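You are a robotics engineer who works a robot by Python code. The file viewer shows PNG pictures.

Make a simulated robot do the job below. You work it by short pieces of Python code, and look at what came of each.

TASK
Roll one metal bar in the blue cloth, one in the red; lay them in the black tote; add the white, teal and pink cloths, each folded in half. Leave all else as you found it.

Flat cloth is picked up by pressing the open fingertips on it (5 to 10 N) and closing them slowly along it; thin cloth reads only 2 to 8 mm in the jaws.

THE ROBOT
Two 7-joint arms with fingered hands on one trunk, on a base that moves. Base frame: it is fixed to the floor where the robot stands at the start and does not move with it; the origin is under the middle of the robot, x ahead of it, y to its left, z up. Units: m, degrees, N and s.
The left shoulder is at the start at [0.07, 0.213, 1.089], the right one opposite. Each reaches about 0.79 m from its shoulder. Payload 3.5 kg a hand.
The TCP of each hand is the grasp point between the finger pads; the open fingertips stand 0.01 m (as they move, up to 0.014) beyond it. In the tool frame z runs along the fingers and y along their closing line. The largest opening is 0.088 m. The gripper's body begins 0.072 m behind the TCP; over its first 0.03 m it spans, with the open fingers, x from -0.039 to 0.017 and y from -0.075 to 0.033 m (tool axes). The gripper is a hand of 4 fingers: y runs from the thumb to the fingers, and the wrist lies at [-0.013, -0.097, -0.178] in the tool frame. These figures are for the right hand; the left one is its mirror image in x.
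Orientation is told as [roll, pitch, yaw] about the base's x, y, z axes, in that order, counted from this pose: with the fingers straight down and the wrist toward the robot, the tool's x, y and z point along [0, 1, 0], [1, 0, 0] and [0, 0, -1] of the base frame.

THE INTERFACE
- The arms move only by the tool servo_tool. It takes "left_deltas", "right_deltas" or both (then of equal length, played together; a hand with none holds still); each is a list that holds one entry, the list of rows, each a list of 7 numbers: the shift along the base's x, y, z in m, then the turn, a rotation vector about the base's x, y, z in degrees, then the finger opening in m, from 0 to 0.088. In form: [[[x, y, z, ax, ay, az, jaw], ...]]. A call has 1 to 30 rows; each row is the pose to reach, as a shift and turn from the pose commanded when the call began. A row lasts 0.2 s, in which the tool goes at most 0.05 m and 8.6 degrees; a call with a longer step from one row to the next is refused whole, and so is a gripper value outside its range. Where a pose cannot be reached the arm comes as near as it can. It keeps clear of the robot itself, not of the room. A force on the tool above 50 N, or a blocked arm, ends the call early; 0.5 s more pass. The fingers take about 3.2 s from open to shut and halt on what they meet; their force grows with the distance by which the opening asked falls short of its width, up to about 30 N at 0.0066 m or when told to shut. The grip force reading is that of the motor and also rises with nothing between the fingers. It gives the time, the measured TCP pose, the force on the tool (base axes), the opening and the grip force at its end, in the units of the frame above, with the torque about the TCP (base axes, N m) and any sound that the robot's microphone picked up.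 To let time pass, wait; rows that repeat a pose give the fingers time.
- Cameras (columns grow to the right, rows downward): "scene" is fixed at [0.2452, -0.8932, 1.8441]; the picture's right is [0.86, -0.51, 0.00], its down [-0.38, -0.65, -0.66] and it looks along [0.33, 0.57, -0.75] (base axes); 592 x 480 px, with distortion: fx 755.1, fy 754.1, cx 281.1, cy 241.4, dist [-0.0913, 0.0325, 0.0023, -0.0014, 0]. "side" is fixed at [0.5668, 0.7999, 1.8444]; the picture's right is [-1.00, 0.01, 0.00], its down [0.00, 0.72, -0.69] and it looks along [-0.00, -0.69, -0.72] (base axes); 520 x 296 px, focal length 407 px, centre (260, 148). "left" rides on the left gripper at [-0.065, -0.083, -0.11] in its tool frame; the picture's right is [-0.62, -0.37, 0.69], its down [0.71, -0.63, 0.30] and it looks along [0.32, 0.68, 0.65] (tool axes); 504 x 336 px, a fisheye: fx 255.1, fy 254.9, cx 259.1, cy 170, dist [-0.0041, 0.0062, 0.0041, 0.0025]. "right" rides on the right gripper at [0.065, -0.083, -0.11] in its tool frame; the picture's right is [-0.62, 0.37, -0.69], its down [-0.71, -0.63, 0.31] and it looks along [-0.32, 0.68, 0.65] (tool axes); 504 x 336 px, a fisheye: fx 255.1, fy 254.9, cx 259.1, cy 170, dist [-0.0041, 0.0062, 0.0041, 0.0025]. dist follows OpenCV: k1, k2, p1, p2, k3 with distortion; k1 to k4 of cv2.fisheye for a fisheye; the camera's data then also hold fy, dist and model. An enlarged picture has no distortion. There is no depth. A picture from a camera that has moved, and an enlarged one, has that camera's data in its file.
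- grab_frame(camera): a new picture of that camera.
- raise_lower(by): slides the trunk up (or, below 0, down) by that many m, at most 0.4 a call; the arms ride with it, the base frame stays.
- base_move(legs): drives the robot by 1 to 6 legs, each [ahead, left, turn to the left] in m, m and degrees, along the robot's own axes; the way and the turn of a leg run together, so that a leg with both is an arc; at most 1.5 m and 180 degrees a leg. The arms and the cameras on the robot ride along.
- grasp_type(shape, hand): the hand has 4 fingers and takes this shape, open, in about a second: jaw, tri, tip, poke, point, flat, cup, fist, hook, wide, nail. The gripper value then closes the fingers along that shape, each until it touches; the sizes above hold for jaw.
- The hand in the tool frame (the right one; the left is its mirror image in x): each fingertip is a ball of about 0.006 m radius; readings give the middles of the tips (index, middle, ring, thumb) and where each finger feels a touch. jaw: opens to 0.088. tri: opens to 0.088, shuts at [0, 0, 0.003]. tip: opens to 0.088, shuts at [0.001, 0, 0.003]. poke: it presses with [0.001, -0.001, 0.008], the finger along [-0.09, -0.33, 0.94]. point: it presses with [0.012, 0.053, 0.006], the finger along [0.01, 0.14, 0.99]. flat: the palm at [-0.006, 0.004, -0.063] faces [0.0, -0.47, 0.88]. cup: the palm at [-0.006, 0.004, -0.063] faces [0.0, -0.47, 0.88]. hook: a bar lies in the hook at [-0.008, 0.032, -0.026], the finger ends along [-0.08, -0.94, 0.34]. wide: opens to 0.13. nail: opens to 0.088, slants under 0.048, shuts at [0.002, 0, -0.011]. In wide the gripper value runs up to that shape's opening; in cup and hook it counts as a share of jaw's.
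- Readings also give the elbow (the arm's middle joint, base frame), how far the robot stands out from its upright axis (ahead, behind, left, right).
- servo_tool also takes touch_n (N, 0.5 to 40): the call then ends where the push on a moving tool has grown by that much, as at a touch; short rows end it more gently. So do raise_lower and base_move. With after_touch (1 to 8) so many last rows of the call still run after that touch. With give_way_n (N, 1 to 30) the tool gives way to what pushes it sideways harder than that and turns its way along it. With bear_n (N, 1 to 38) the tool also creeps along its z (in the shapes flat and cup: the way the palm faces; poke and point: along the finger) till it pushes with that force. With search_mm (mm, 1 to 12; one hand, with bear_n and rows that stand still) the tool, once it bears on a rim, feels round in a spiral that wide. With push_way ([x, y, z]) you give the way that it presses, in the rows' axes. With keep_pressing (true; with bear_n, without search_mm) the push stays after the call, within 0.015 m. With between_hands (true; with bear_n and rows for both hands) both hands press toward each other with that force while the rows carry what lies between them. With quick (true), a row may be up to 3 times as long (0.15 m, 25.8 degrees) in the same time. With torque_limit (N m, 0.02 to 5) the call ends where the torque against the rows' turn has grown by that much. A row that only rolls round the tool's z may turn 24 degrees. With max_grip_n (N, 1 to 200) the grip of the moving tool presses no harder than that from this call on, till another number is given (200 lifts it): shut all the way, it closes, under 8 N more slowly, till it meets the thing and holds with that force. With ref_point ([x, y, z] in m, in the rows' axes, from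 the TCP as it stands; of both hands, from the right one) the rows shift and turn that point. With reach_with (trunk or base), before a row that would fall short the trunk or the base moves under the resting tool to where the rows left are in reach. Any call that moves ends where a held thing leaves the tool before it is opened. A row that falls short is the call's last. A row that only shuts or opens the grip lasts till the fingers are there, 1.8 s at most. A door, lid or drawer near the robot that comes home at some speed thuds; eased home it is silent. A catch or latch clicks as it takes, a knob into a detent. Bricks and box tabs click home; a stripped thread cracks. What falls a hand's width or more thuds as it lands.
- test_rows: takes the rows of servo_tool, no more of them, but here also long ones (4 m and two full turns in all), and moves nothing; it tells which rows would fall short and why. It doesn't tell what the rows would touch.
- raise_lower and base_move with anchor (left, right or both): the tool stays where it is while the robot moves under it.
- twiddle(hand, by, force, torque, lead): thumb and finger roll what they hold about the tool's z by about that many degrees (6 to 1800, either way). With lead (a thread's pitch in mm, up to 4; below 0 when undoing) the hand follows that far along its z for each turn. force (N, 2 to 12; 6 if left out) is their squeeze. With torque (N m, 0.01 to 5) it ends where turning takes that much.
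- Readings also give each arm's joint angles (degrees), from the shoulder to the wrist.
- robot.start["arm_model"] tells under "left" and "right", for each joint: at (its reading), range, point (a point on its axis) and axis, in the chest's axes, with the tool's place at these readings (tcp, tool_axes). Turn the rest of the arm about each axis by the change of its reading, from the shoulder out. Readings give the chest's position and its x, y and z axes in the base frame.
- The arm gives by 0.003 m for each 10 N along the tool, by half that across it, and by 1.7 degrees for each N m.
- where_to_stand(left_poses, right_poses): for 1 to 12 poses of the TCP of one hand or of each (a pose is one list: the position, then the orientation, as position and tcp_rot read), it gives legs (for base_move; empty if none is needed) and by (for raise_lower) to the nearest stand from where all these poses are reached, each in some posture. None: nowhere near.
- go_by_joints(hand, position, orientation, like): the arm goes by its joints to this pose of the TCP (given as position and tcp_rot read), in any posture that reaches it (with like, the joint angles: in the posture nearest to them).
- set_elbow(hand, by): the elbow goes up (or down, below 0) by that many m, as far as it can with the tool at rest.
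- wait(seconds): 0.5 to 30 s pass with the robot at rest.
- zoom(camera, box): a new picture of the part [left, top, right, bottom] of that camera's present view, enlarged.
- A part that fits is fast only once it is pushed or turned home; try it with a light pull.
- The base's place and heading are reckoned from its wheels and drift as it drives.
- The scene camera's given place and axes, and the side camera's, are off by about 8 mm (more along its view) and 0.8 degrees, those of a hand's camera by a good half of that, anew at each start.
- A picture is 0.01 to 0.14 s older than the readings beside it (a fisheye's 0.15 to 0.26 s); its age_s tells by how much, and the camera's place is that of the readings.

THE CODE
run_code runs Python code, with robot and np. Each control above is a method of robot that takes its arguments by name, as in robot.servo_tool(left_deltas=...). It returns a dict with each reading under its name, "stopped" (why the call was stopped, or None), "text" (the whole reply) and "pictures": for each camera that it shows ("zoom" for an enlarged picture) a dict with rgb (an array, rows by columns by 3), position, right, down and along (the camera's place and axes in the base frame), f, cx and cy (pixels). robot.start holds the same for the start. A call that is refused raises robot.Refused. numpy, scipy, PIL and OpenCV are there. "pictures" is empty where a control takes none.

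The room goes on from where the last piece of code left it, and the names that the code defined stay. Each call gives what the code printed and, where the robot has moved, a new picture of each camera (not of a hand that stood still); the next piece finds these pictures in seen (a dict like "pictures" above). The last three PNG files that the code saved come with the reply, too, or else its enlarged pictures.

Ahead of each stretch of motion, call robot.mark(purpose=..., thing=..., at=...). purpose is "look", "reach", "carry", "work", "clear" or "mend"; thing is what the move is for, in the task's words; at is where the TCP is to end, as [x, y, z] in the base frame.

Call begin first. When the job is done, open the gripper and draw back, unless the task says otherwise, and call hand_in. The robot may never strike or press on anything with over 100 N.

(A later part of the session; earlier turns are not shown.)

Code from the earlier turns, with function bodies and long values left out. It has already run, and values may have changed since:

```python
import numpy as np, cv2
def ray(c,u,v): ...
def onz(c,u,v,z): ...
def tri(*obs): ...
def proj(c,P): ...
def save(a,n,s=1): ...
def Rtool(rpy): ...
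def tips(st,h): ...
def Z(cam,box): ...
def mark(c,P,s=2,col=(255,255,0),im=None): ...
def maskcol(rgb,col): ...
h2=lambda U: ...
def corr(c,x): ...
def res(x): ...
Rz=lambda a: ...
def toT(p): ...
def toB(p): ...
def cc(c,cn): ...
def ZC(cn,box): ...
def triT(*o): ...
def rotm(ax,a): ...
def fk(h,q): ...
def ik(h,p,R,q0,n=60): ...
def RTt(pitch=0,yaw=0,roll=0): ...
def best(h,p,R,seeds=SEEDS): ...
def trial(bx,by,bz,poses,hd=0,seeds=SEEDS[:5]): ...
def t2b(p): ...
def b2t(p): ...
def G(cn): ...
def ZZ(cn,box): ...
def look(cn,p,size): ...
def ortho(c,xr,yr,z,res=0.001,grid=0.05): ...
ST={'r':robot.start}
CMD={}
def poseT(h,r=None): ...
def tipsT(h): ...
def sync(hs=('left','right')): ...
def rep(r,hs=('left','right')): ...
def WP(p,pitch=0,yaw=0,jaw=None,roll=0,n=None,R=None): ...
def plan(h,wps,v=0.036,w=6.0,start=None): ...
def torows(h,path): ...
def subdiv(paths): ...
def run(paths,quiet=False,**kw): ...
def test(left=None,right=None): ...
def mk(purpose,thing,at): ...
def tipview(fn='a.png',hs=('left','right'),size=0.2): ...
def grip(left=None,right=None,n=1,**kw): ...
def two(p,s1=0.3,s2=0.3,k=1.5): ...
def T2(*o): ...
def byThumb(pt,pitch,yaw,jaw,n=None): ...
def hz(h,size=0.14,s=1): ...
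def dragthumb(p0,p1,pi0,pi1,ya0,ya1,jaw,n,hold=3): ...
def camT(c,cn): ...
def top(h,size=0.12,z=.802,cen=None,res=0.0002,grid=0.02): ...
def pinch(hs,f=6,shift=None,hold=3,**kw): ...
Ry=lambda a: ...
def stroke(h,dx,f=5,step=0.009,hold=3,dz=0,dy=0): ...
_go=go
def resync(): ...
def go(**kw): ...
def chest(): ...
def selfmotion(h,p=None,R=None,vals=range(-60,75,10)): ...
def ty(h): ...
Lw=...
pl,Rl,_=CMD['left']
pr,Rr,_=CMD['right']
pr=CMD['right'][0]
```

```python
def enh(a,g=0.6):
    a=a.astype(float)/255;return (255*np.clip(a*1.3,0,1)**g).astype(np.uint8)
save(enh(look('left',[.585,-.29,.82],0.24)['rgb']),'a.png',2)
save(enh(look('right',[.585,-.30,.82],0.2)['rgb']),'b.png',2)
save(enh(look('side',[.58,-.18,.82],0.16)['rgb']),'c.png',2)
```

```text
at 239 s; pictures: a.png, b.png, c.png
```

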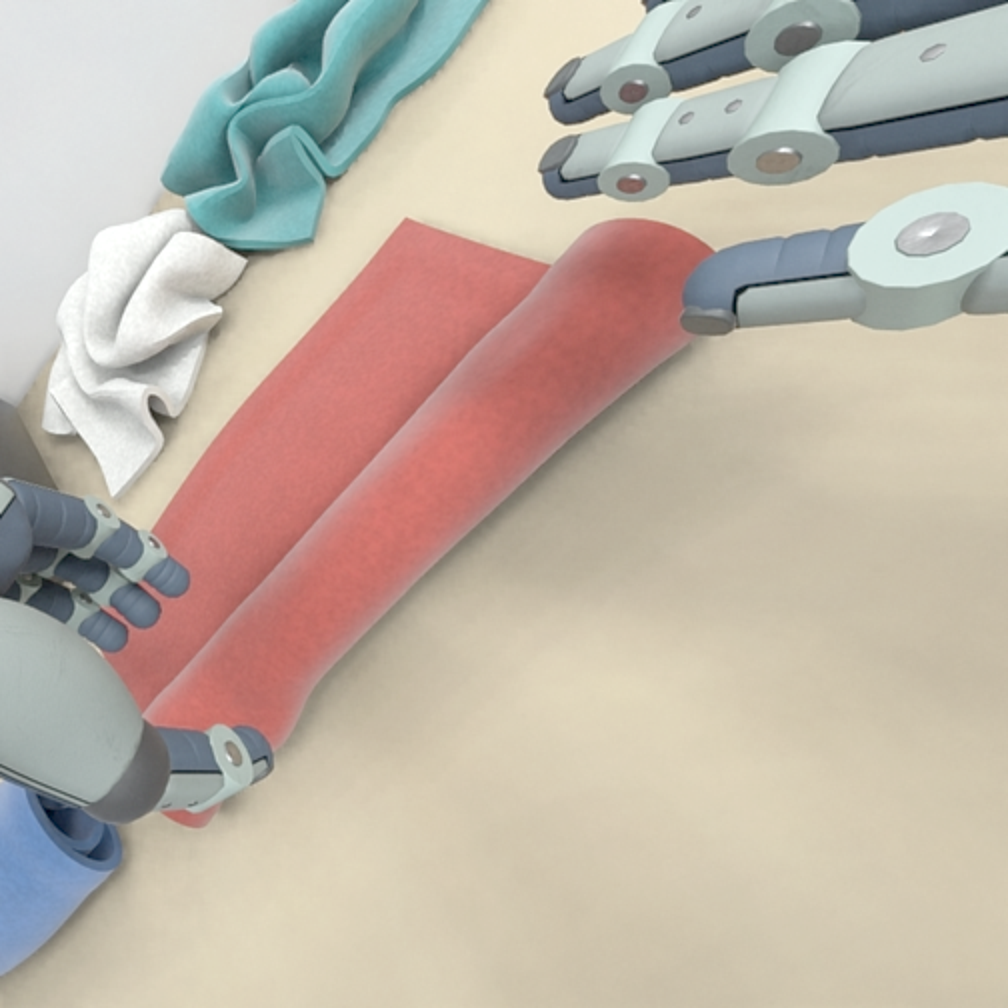

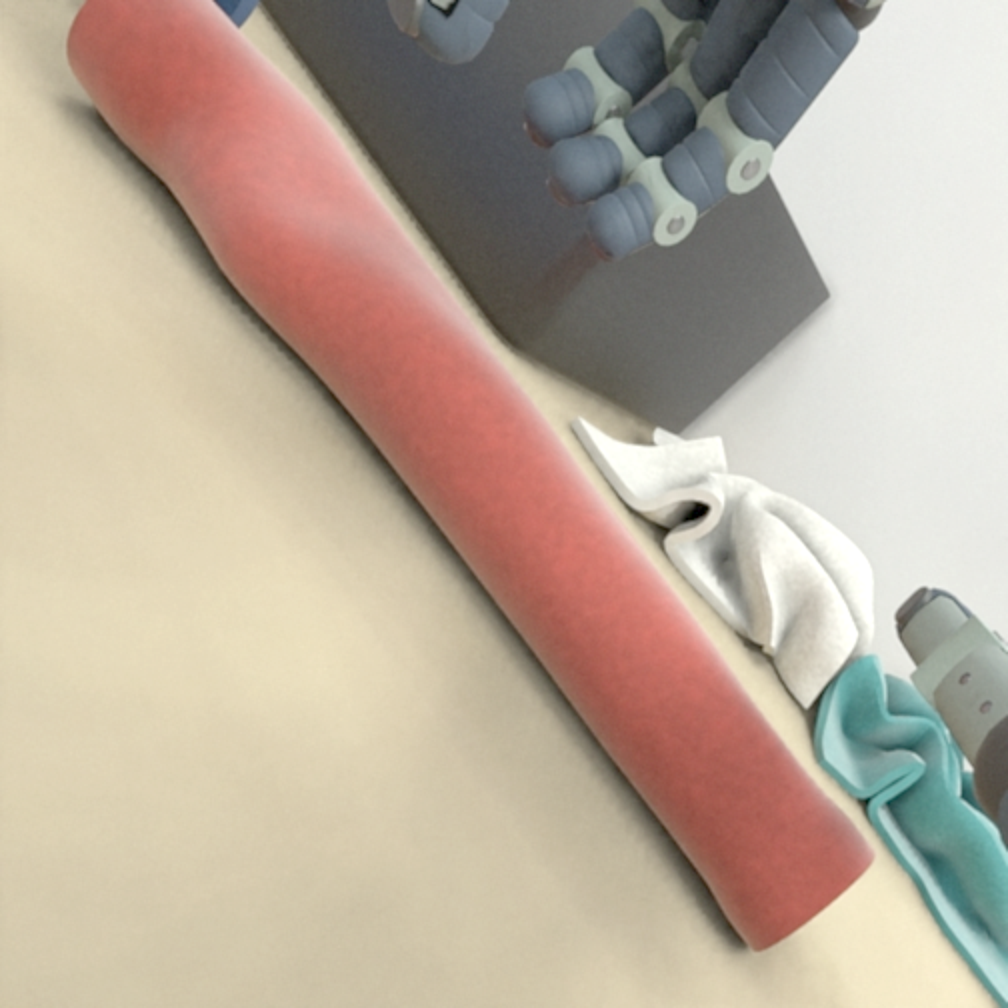

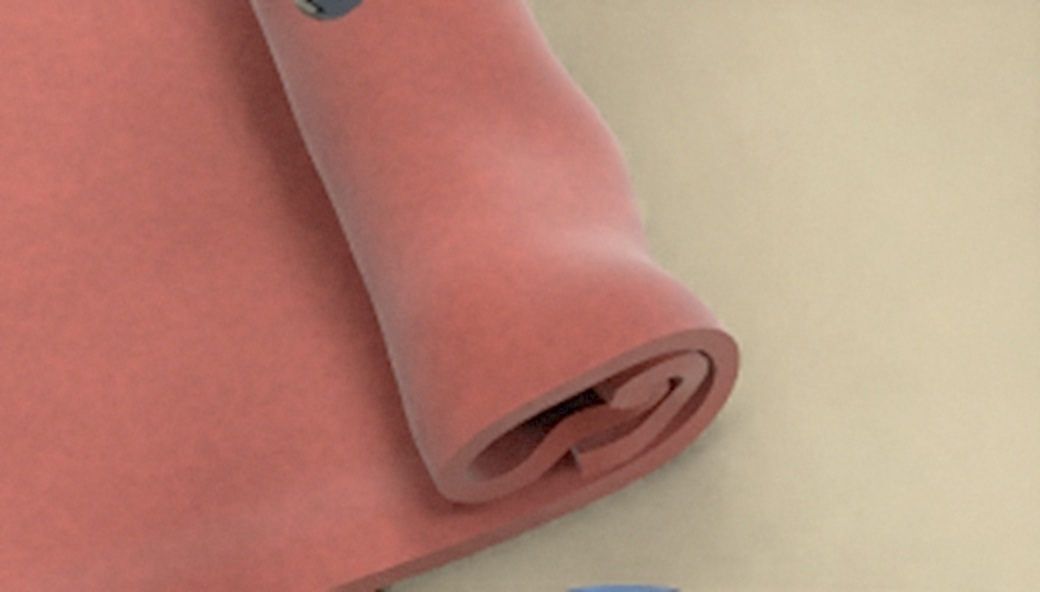

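```python
Lw=[WP([.583,-.274,.862],pitch=0,yaw=0,jaw=0.058,n=4),WP([.584,-.279,.819],n=4)];Rw=[WP([.49,-.47,.84],pitch=-25,yaw=15,n=4)]
test(left=Lw+[WP([.50,-.279,.826])],right=Rw)
go(left=Lw,right=Rw)
r=grip(left=0.0,max_grip_n=24);print(r['left_fingertips'])
p=CMD['left'][0]
r=_go(left=[WP(p+[-.004,0,.009],n=3)]);print(r['left_fingertips'])
save(look('side',[.57,-.27,.82],0.36)['rgb'],'c.png',2)
save(look('right',[.58,-.33,.82],0.2)['rgb'],'b.png',1.5)
```

```text
test 11 rows: every row is in reach
left fingertips at the last pose, as now bent (base frame): [[0.591, -0.12, 0.821], [0.587, -0.106, 0.821], [0.584, -0.093, 0.824], [0.525, -0.135, 0.821]]
right fingertips at the last pose, as now bent (base frame): [[0.653, -0.268, 0.892], [0.671, -0.28, 0.891], [0.674, -0.3, 0.892], [0.607, -0.267, 0.895]]
t 241.9 stopped: None
  left [ 0.5842 -0.2781  0.817 ] rpy [ 0.   0.4 -0.1] F [-0.6 -0.4  0.3] M [0.07, -0.05, 0.05] w 0.0582 gf 0.1 q [113. -11.  38.  75.  39.   2.   1.]
  right [ 0.4903 -0.4693  0.8387] rpy [  0.1 -25.1  15. ] F [-0.   0.2  0.1] M [-0.01, 0.02, -0.02] w 0.0 gf 0.1 q [123.   6. -20. 126. -59.  50. -54.]
   > left joints allow a turn about the tool's z of: [100.0, -30.0]
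   > right joints allow a turn about the tool's z of: [10.0, -160.0]
   > stops so far: 2
t 244.4 stopped: None
  left [ 0.5848 -0.278   0.8175] rpy [ 0.   0.2 -0.4] F [2.7 0.3 0.1] M [0.1, -0.04, -0.05] w 0.0211 gf 24.0 q [113. -11.  38.  75.  39.   2.   1.]
   > left_mean force: [1.47, -0.13, 0.24]
   > right_mean force: [-0.09, 0.18, -0.02]
   > left joints allow a turn about the tool's z of: [100.0, -30.0]
   > stops so far: 2
[[-0.0049, 0.0185, 0.0046], [0.0101, 0.0177, 0.0041], [0.0229, 0.0165, 0.0012], [-0.0003, -0.0232, 0.003]]
t 245.7 stopped: None
  left [ 0.5799 -0.2783  0.8232] rpy [-0.   0.4 -0.2] F [ 0.1 -0.1 -6.8] M [0.08, -0.13, 0.01] w 0.0185 gf 23.9 q [115. -10.  39.  77.  40.   2.   2.]
   > left joints allow a turn about the tool's z of: [100.0, -30.0]
   > stops so far: 2
[[-0.0072, 0.0173, 0.0037], [0.0091, 0.0187, 0.0041], [0.0227, 0.0162, 0.0008], [0.0, -0.0236, 0.0035]]
at 247 s; pictures: scene, right, left, side, c.png, b.png
```

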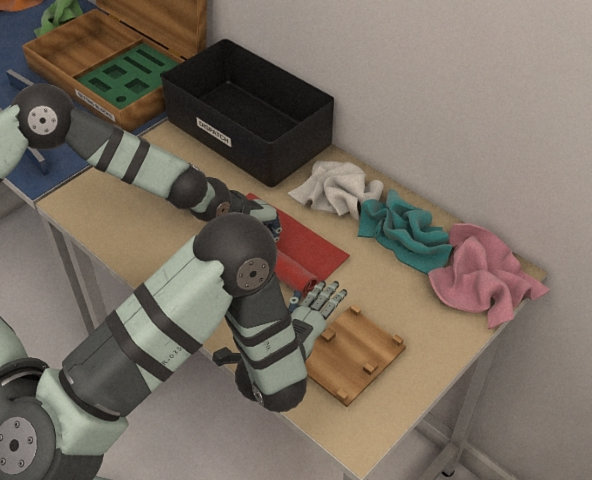

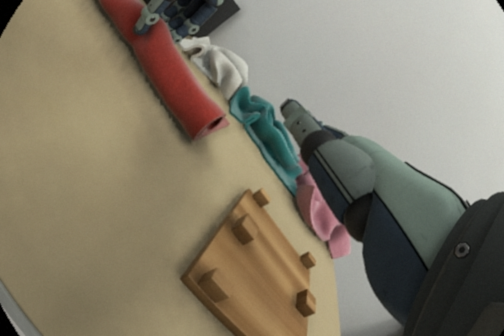

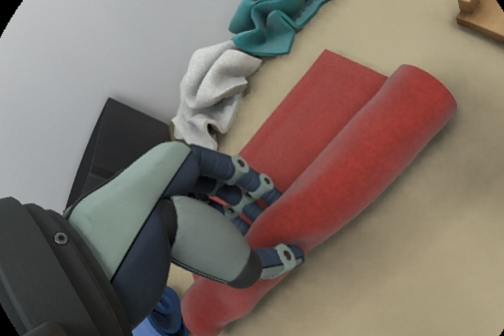

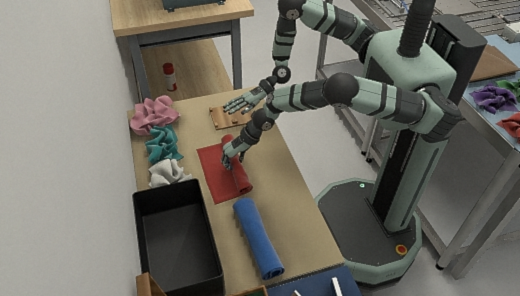

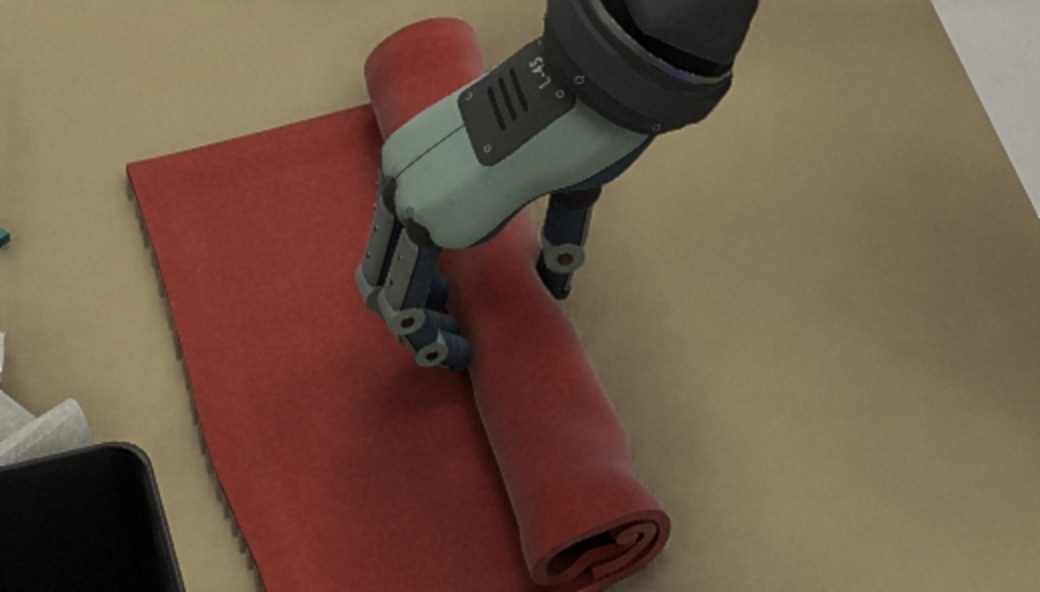

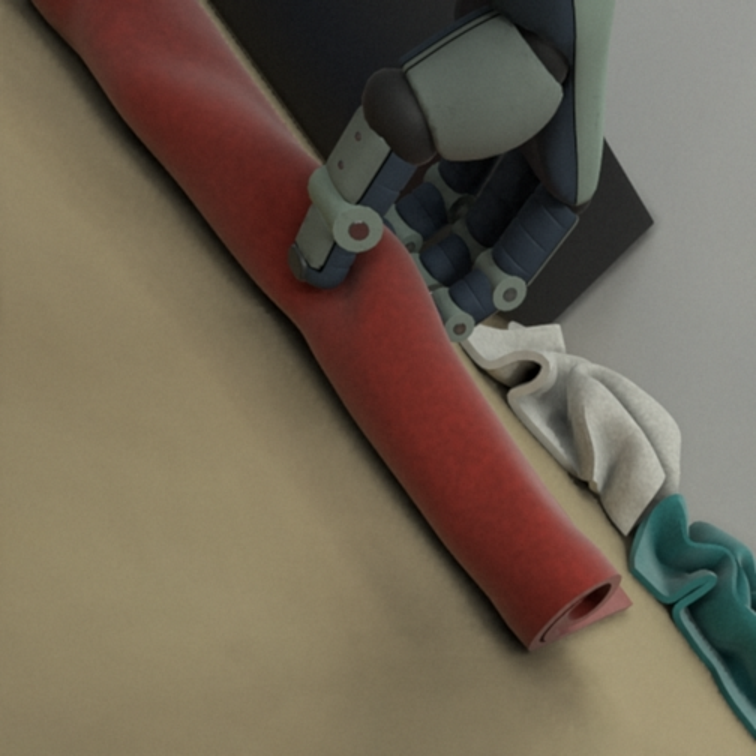

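```python
mk('carry','red roll: nearer, to make room for rolling',[.512,-.278,.817])
p=CMD['left'][0]
r=_go(left=[WP(p+[-.062,0,0],n=6),WP(p+[-.069,0,-.008],n=3)])
if not r['stopped']:
    p=CMD['left'][0]
    mk('clear','red roll',[.50,-.15,.86])
    _go(left=[WP(p+[-.002,0,0],jaw=0.03,n=1),WP(p+[-.002,0,0],jaw=0.056,n=5),WP(p+[0,.01,.045],pitch=-3,n=3),WP([.49,-.14,.865],pitch=-14,yaw=-30,n=6)],max_grip_n=200,quiet=True)
    r=robot.grasp_type(shape='flat',hand='left');ST['r']=r;CMD['left'][2]=0.088
save(ortho(look('side',[.55,-.27,.80],0.5),[.42,.70],[-.44,-.1],.818,res=0.0005),'a.png')
save(look('side',[.53,-.27,.82],0.36)['rgb'],'c.png',2)
test(right=[WP([.462,-.33,.815],pitch=-26,yaw=15),WP([.458,-.296,.784],pitch=-27,yaw=15),WP([.63,-.30,.784],pitch=-27,yaw=15,n=10)])
```

```text
t 248.9 stopped: None
  left [ 0.5137 -0.2796  0.8334] rpy [-0.6 -1.   0.3] F [-2.6 -1.2 26.5] M [0.05, -0.05, 0.07] w 0.0095 gf 17.7 q [121.  -8.  44.  95.  45.  11.  12.]
   > left_touch: [[-0.0062, 0.0021, 0.0069], -, -, -]
   > left joints allow a turn about the tool's z of: [150.0, -30.0]
   > stops so far: 2
test 17 rows: every row is in reach
right fingertips at the last pose, as now bent (base frame): [[0.737, -0.066, 0.838], [0.755, -0.078, 0.838], [0.758, -0.098, 0.838], [0.692, -0.066, 0.84]]
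at 256 s; pictures: scene, left, side, a.png, c.png
```

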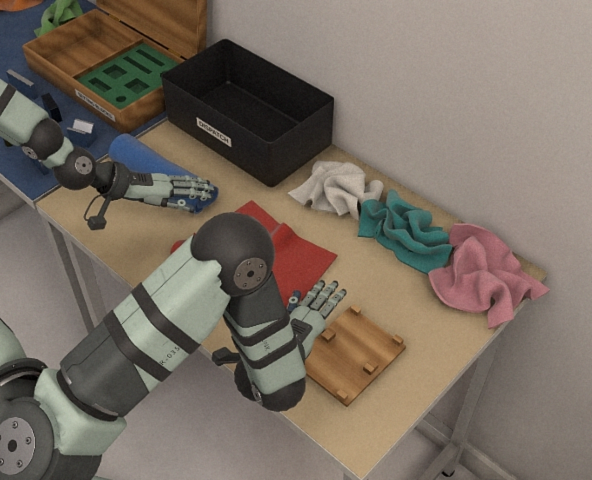

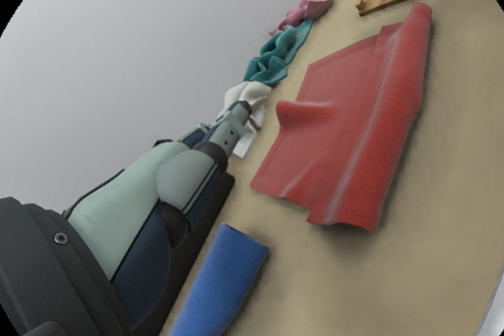

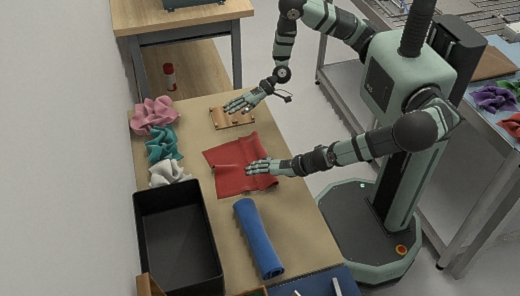

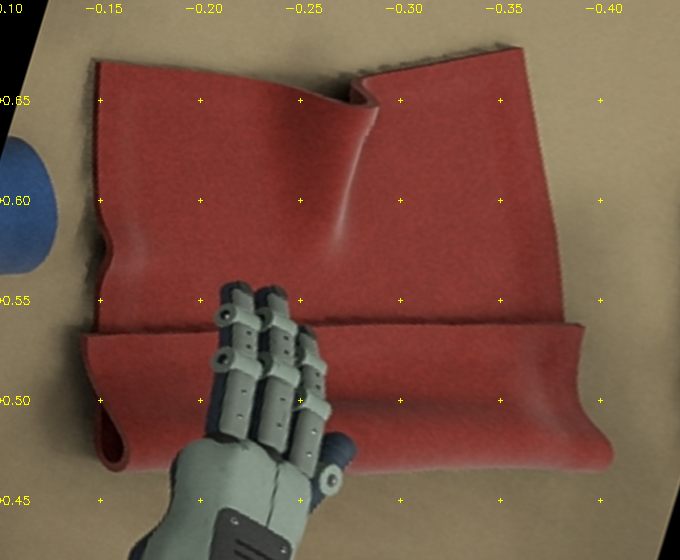

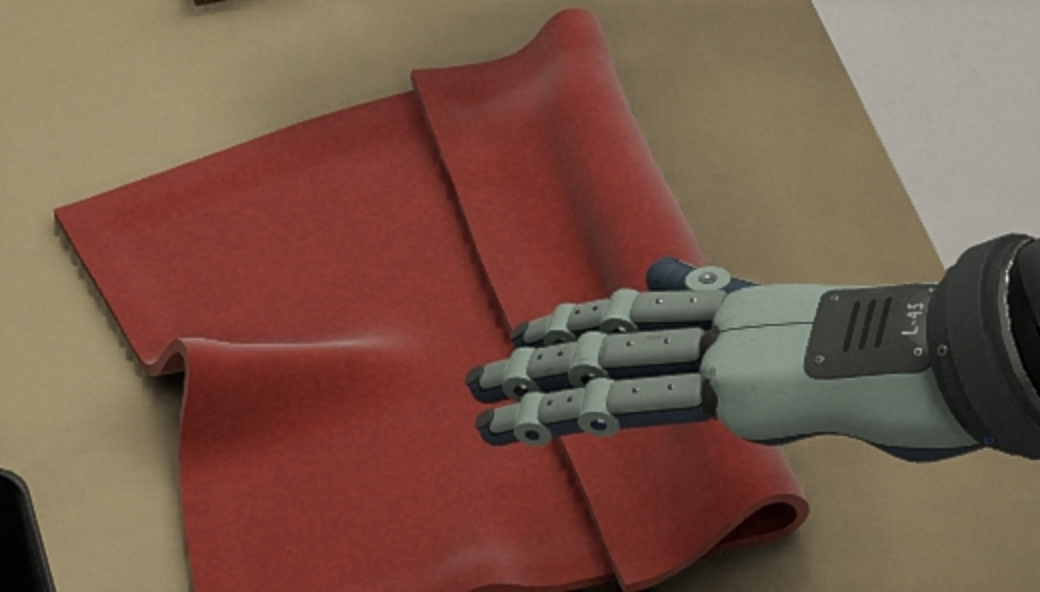

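```python
def byPt(pt,off,pitch,yaw,jaw=None,n=None,roll=0):
    R=RTt(pitch,yaw,roll); return WP(np.array(pt)-R@np.array(off),R=R,jaw=jaw,n=n)
FR=[-0.009,0.0888,-0.0164];FL=[0.009,0.0888,-0.0164]
mk('mend','red cloth: smooth the pleat',[.56,-.37,.785])
Rw=[byPt([.63,-.38,.86],FR,-10,15,n=5),byPt([.648,-.332,.83],FR,-4,15,n=3),byPt([.648,-.33,.812],FR,-4,15,n=2)]
test(right=Rw+[byPt([.643,-.36,.81],FR,-4,15),byPt([.62,-.35,.85],FR,-10,15),WP([.424,-.296,.81],pitch=-26,yaw=15),WP([.424,-.296,.78],pitch=-27,yaw=15)])
go(right=Rw)
print(tipsT('right').round(4))
p,R,j=CMD['right']
r=run({'right':[(p,R,j)]*3+[(p+np.array([-.005,-.03,0])*s,R,j) for s in np.linspace(0,1,7)[1:]]},bear_n=3.5,push_way=[0,0,-1])
save(ortho(look('side',[.57,-.27,.80],0.5),[.42,.70],[-.44,-.1],.803,res=0.0005),'a.png')
```

```text
test 18 rows: every row is in reach
right fingertips at the last pose, as now bent (base frame): [[0.538, -0.121, 0.834], [0.556, -0.132, 0.834], [0.559, -0.153, 0.834], [0.493, -0.121, 0.836]]
t 259.4 stopped: None
  right [ 0.5617 -0.3427  0.7887] rpy [-0.1 -4.1 15.1] F [-0.3 -0.1  0.2] M [0.01, -0.01, -0.01] w 0.0 gf 0.0 q [121. -11.   7.  96.  -1.  17.  -2.]
   > right joints allow a turn about the tool's z of: [60.0, -110.0]
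   > stops so far: 2
[[ 0.6358 -0.312   0.8154]
 [ 0.6484 -0.3287  0.8114]
 [ 0.6473 -0.3486  0.8145]
 [ 0.5963 -0.2984  0.832 ]]
t 261.7 stopped: None
  right [ 0.5558 -0.3717  0.7803] rpy [-0.1 -4.6 15.4] F [0.5 2.4 2.7] M [0.0, -0.17, 0.15] w 0.0 gf 0.0 q [120.  -7.   4.  99.  -5.  20.  -7.]
   > right joints allow a turn about the tool's z of: [90.0, -120.0]
   > stops so far: 2
at 262 s; pictures: scene, right, side, a.png
```

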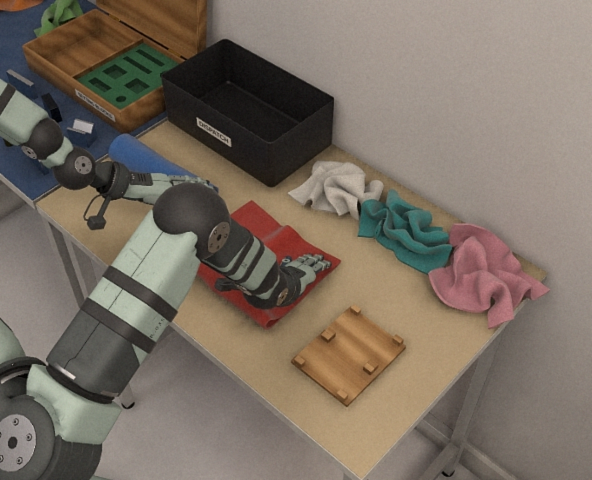

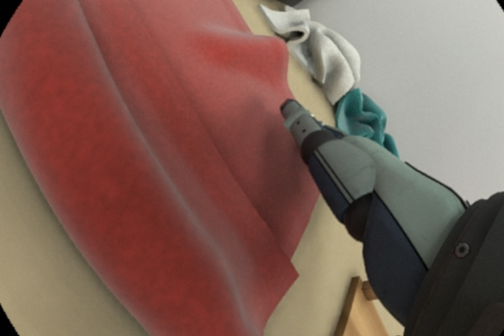

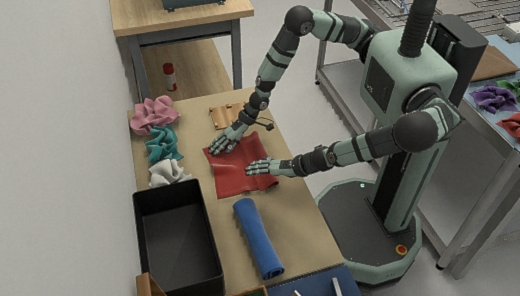

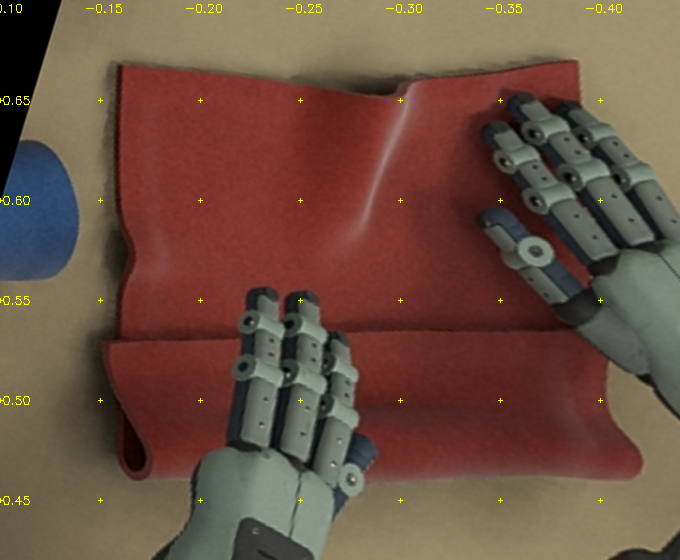

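```python
p,R,j=CMD['right']
r=run({'right':[(p+np.array([-.009,-.02,0])*s,R,j) for s in np.linspace(0,1,6)[1:]]},bear_n=4.5,push_way=[0,0,-1])
mk('reach','red roll',[.423,-.302,.78])
p=CMD['right'][0]
_go(right=[WP(p+[-.005,0,.03],pitch=-7,yaw=15,n=2),WP([.46,-.325,.825],pitch=-21,yaw=15,n=4),WP([.424,-.302,.80],pitch=-27,yaw=15,n=3),WP([.422,-.302,.782],pitch=-27,yaw=15,n=2)])
save(ortho(look('side',[.57,-.27,.80],0.5),[.42,.70],[-.44,-.1],.803,res=0.0005),'a.png')
save(look('side',[.54,-.28,.82],0.4)['rgb'],'c.png',2)
selfmotion('right',vals=range(0,60,10))
```

```text
t 263.2 stopped: None
  right [ 0.5483 -0.3912  0.7802] rpy [-0.2 -4.9 15.6] F [1.1 3.5 3.9] M [0.0, -0.26, 0.2] w 0.0 gf 0.1 q [121.  -5.   2. 102.  -8.  22. -10.]
   > right joints allow a turn about the tool's z of: [110.0, -130.0]
   > stops so far: 2
t 267.7 stopped: None
  right [ 0.4212 -0.3039  0.7803] rpy [  0.5 -26.2  14.3] F [-0.3  0.5  1.7] M [-0.01, -0.04, -0.05] w 0.0806 gf 0.0 q [ 96.  17.  46. 128.  31.  82. -21.]
   > right joints allow a turn about the tool's z of: [50.0, 0.0]
   > stops so far: 2
[  94.  -14.    0.  121. -117.   89. -115.] elbow [ 0.338 -0.403  1.08 ] X
[  92.   -3.   10.  122. -105.   85. -118.] elbow [ 0.347 -0.454  1.073] X
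[ 98.   9.  20. 126. -55.  81. -82.] elbow [ 0.346 -0.51   1.106] 
[101.  14.  30. 128. -16.  81. -53.] elbow [ 0.342 -0.532  1.12 ] 
[ 99.  16.  40. 128.  16.  81. -31.] elbow [ 0.34  -0.54   1.114] 
[ 95.  16.  50. 127.  47.  81.  -8.] elbow [ 0.342 -0.536  1.095]
at 268 s; pictures: scene, right, side, a.png, c.png
```

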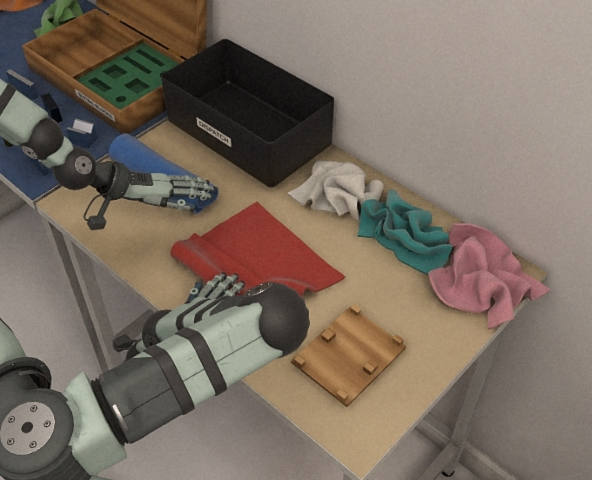

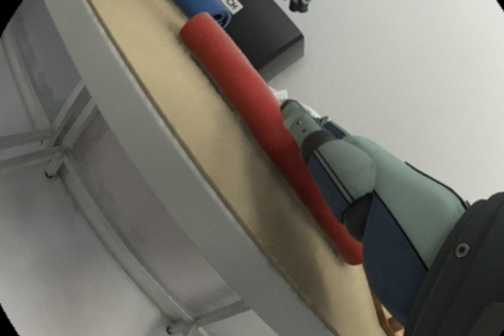

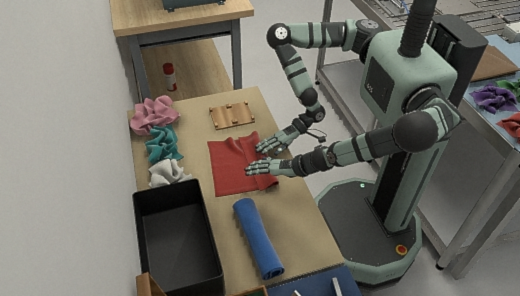

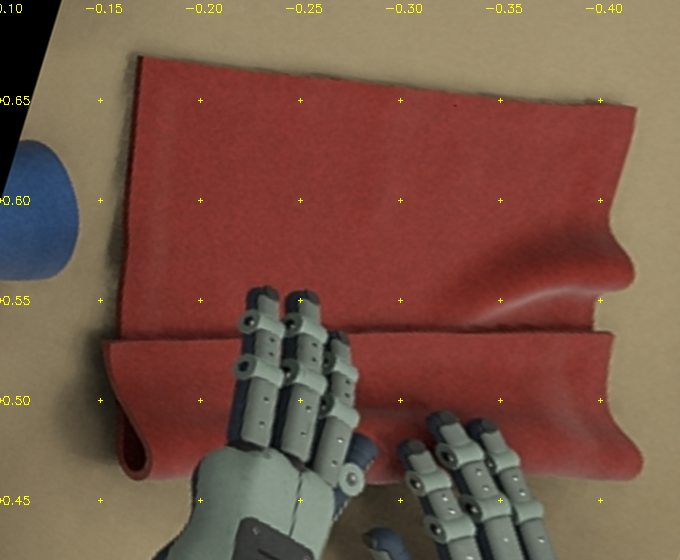

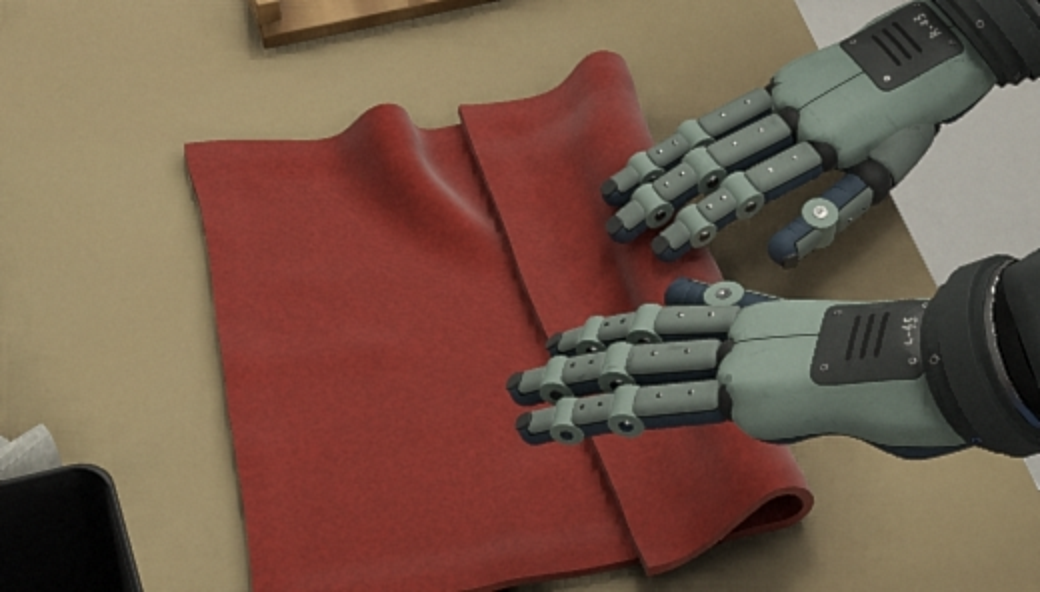

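```python
mk('work','roll the bar in the red cloth',[.595,-.30,.783])
sync(['right'])
r=stroke('right',0.175,f=8,hold=3,dz=0.003,step=0.008)
save(ortho(look('side',[.57,-.27,.80],0.5),[.42,.72],[-.44,-.1],.818,res=0.0005),'a.png')
save(look('scene',[.57,-.37,.81],0.2)['rgb'],'c.png',1.5)
```

```text
t 273.2 stopped: None
  right [ 0.5953 -0.3037  0.7818] rpy [  0.9 -26.2  14.2] F [-3.6 -0.5  9.6] M [-0.02, 0.24, 0.02] w 0.0 gf 0.1 q [109.  -2.  21.  93.   4.  46. -16.]
   > right joints allow a turn about the tool's z of: [100.0, -240.0]
   > stops so far: 2
at 273 s; pictures: scene, right, side, a.png, c.png
```

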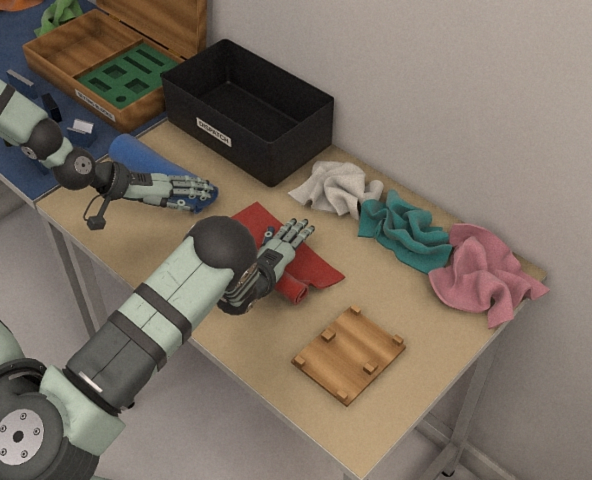

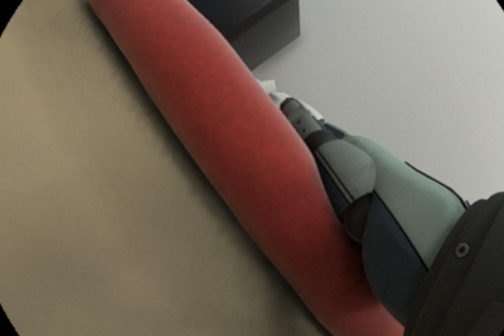

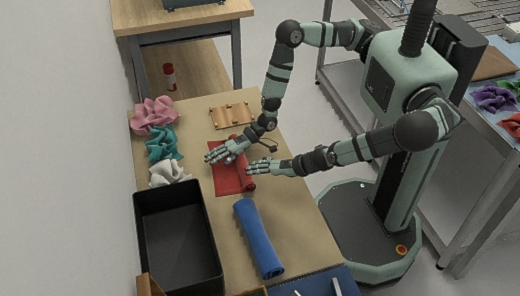

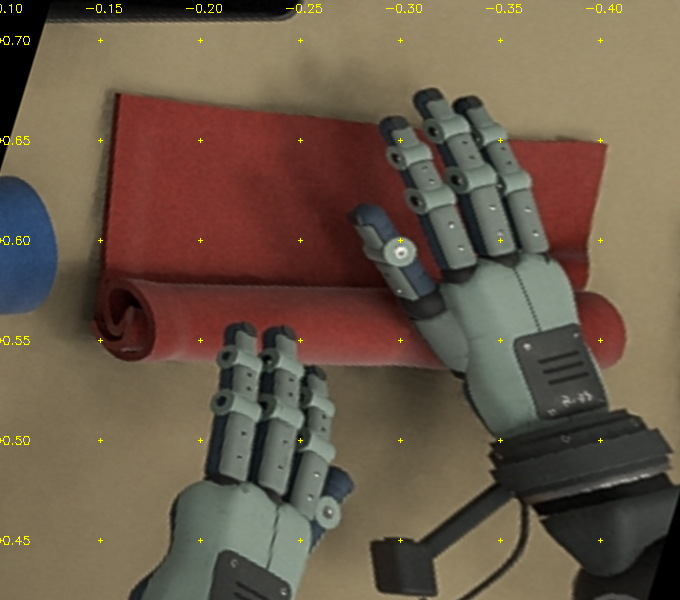

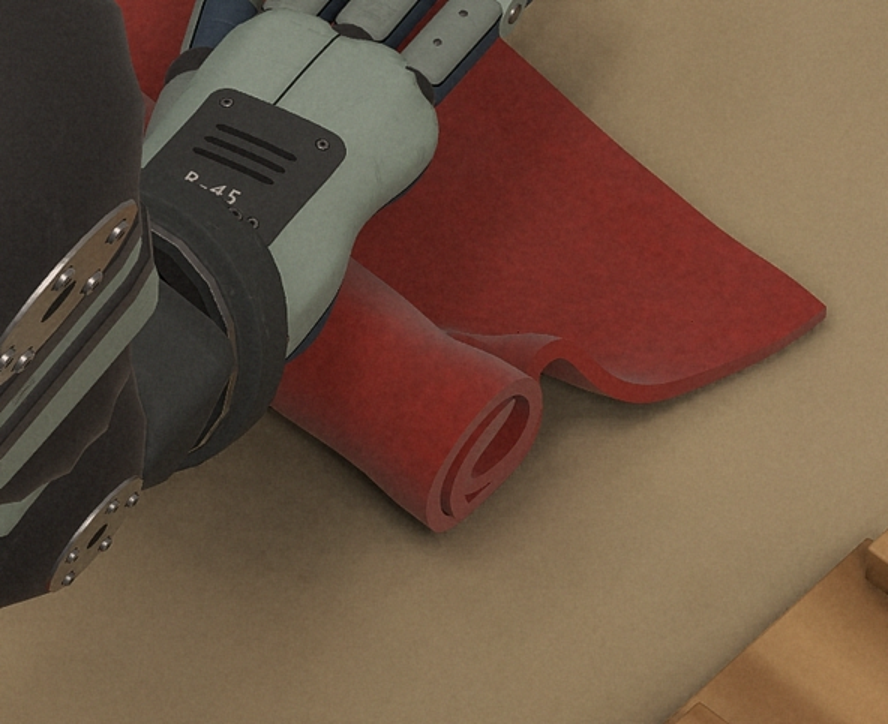

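```python
def press(h,f=5,n=5):
    p,R,j=CMD[h]; return run({h:[(p,R,j)]*n},bear_n=f,keep_pressing=True)
mk('work','red roll: hold it against rolling back',[.501,-.19,.782])
Lw=[WP([.497,-.178,.825],pitch=-24,yaw=-35,n=3),WP([.500,-.19,.784],pitch=-27,yaw=-35,n=4)]
_go(left=Lw,quiet=True)
r=press('left',5,5)
save(ortho(look('side',[.57,-.27,.80],0.5),[.42,.72],[-.44,-.1],.825,res=0.0005),'a.png')
```

```text
t 277.3 stopped: None
  left [ 0.4994 -0.189   0.7772] rpy [ -0.5 -27.1 -34.8] F [-1.7  0.4  2.8] M [-0.05, -0.31, 0.16] w 0.0 gf 0.0 q [101.  30.  25. 111. -34.  35. -82.]
   > left_mean force: [-1.17, -0.18, 1.95]
   > left_still pressing with: 5
   > right_mean force: [-2.09, -2.83, 9.35]
   > left joints allow a turn about the tool's z of: [160.0, -40.0]
   > stops so far: 2
at 277 s; pictures: scene, left, side, a.png
```

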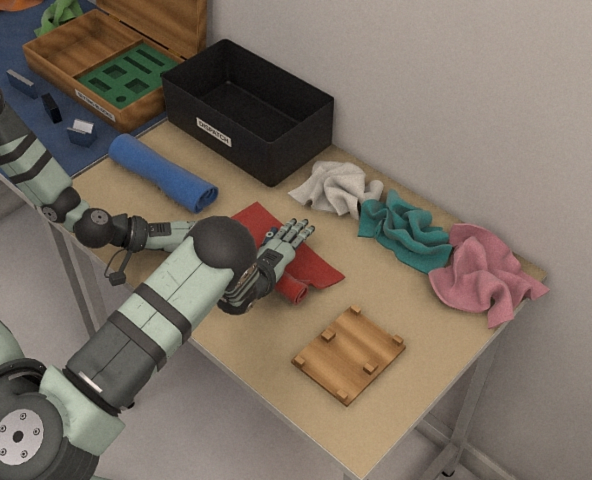

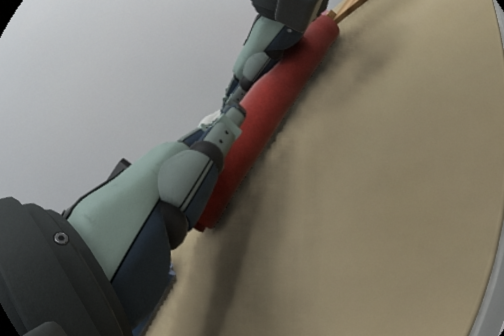

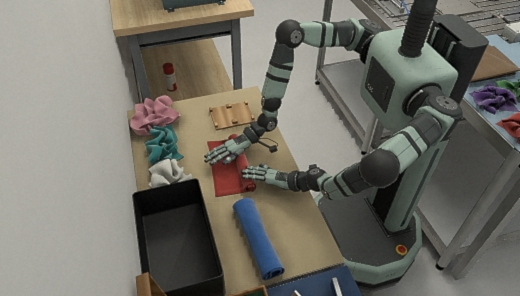

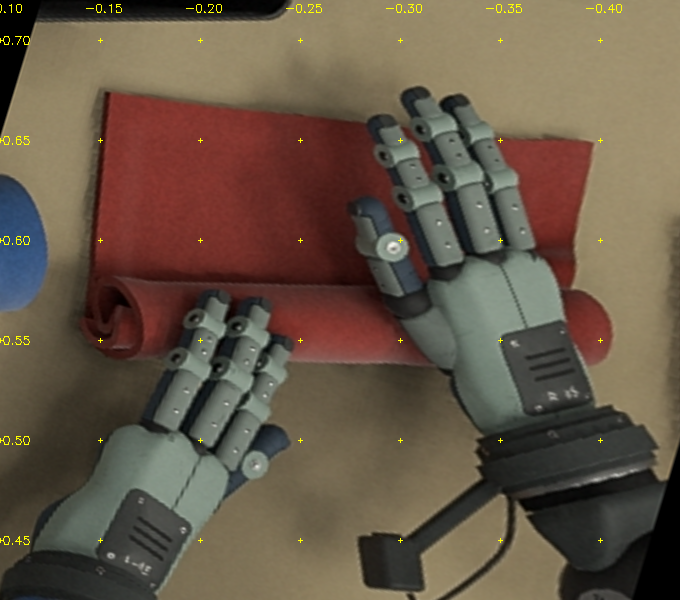

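```python
mk('work','roll the bar in the red cloth',[.67,-.305,.785])
p=CMD['right'][0]
_go(right=[WP(p+[-.002,-.002,.022],pitch=-27,yaw=14,n=2),WP([.55,-.308,.81],pitch=-27,yaw=14,n=2),WP([.503,-.306,.798],pitch=-27,yaw=14,n=2),WP([.499,-.304,.783],pitch=-27,yaw=14,n=2)],quiet=True)
sync(['right']);r=press('right',6,5)
save(ortho(look('side',[.57,-.27,.80],0.5),[.42,.72],[-.44,-.1],.825,res=0.0005),'a.png')
```

```text
t 281.3 stopped: None
  right [ 0.4991 -0.3041  0.7805] rpy [ -0.4 -27.9  13.9] F [-0.6  0.4  4.1] M [0.16, -0.23, -0.04] w 0.0806 gf 0.0 q [109.   1.  29. 114.  21.  67.  -8.]
   > left_mean force: [-3.17, -0.99, 5.04]
   > left_still pressing with: 5
   > right_mean force: [-0.67, -0.51, 5.47]
   > right_still pressing with: 6
   > right joints allow a turn about the tool's z of: [0.0, 0.0]
   > stops so far: 2
at 281 s; pictures: scene, right, left, side, a.png
```

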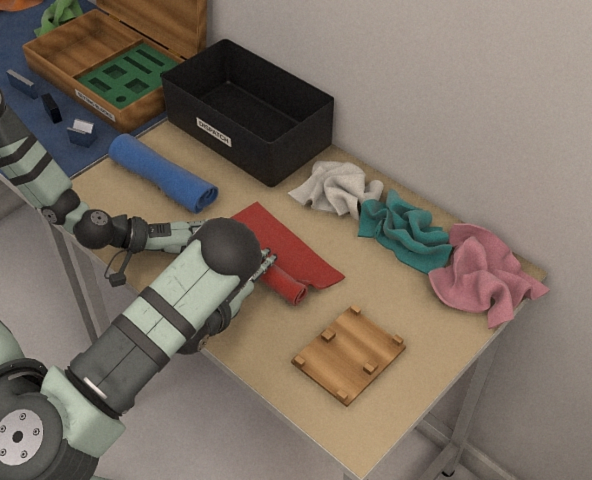

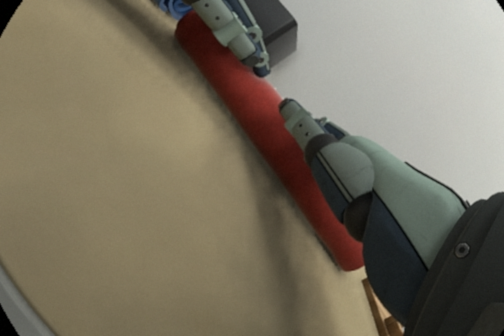

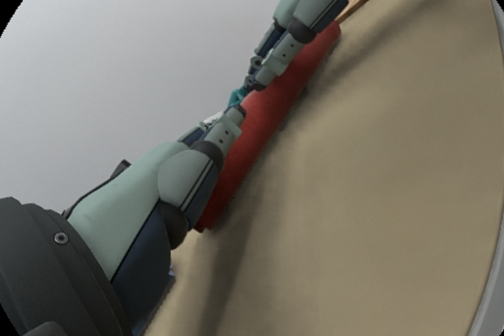

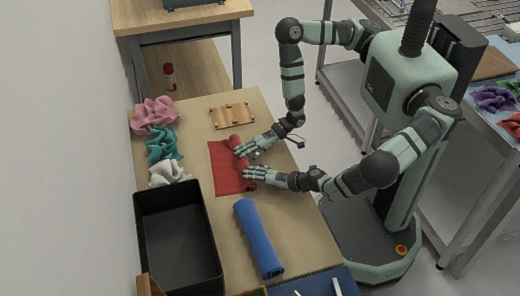

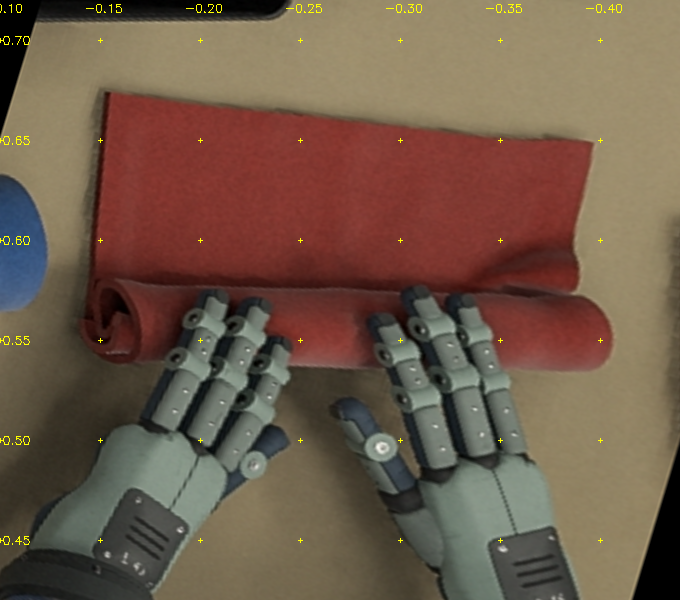

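```python
sync()
_go(left=[WP(CMD['left'][0]+[0,.004,.024],pitch=-27,yaw=-35,n=2),WP([.565,-.18,.812],pitch=-27,yaw=-35,n=3)],quiet=True)
sync(['right'])
r=stroke('right',0.176,f=8,hold=0,dz=0.002,step=0.008,dy=-0.002)
save(ortho(look('side',[.62,-.27,.80],0.5),[.48,.78],[-.44,-.1],.821,res=0.0005),'a.png')
save(look('scene',[.63,-.37,.81],0.2)['rgb'],'c.png',1.5)
```

```text
t 287.7 stopped: None
  right [ 0.6746 -0.3061  0.7789] rpy [ -0.6 -26.7  14. ] F [-2.  -0.   4.4] M [-0.22, 0.25, -0.08] w 0.0 gf 0.0 q [102.  -5.  16.  70.   3.  32. -15.]
   > right joints allow a turn about the tool's z of: [60.0, -60.0]
   > stops so far: 2
at 288 s; pictures: scene, right, left, side, a.png, c.png
```

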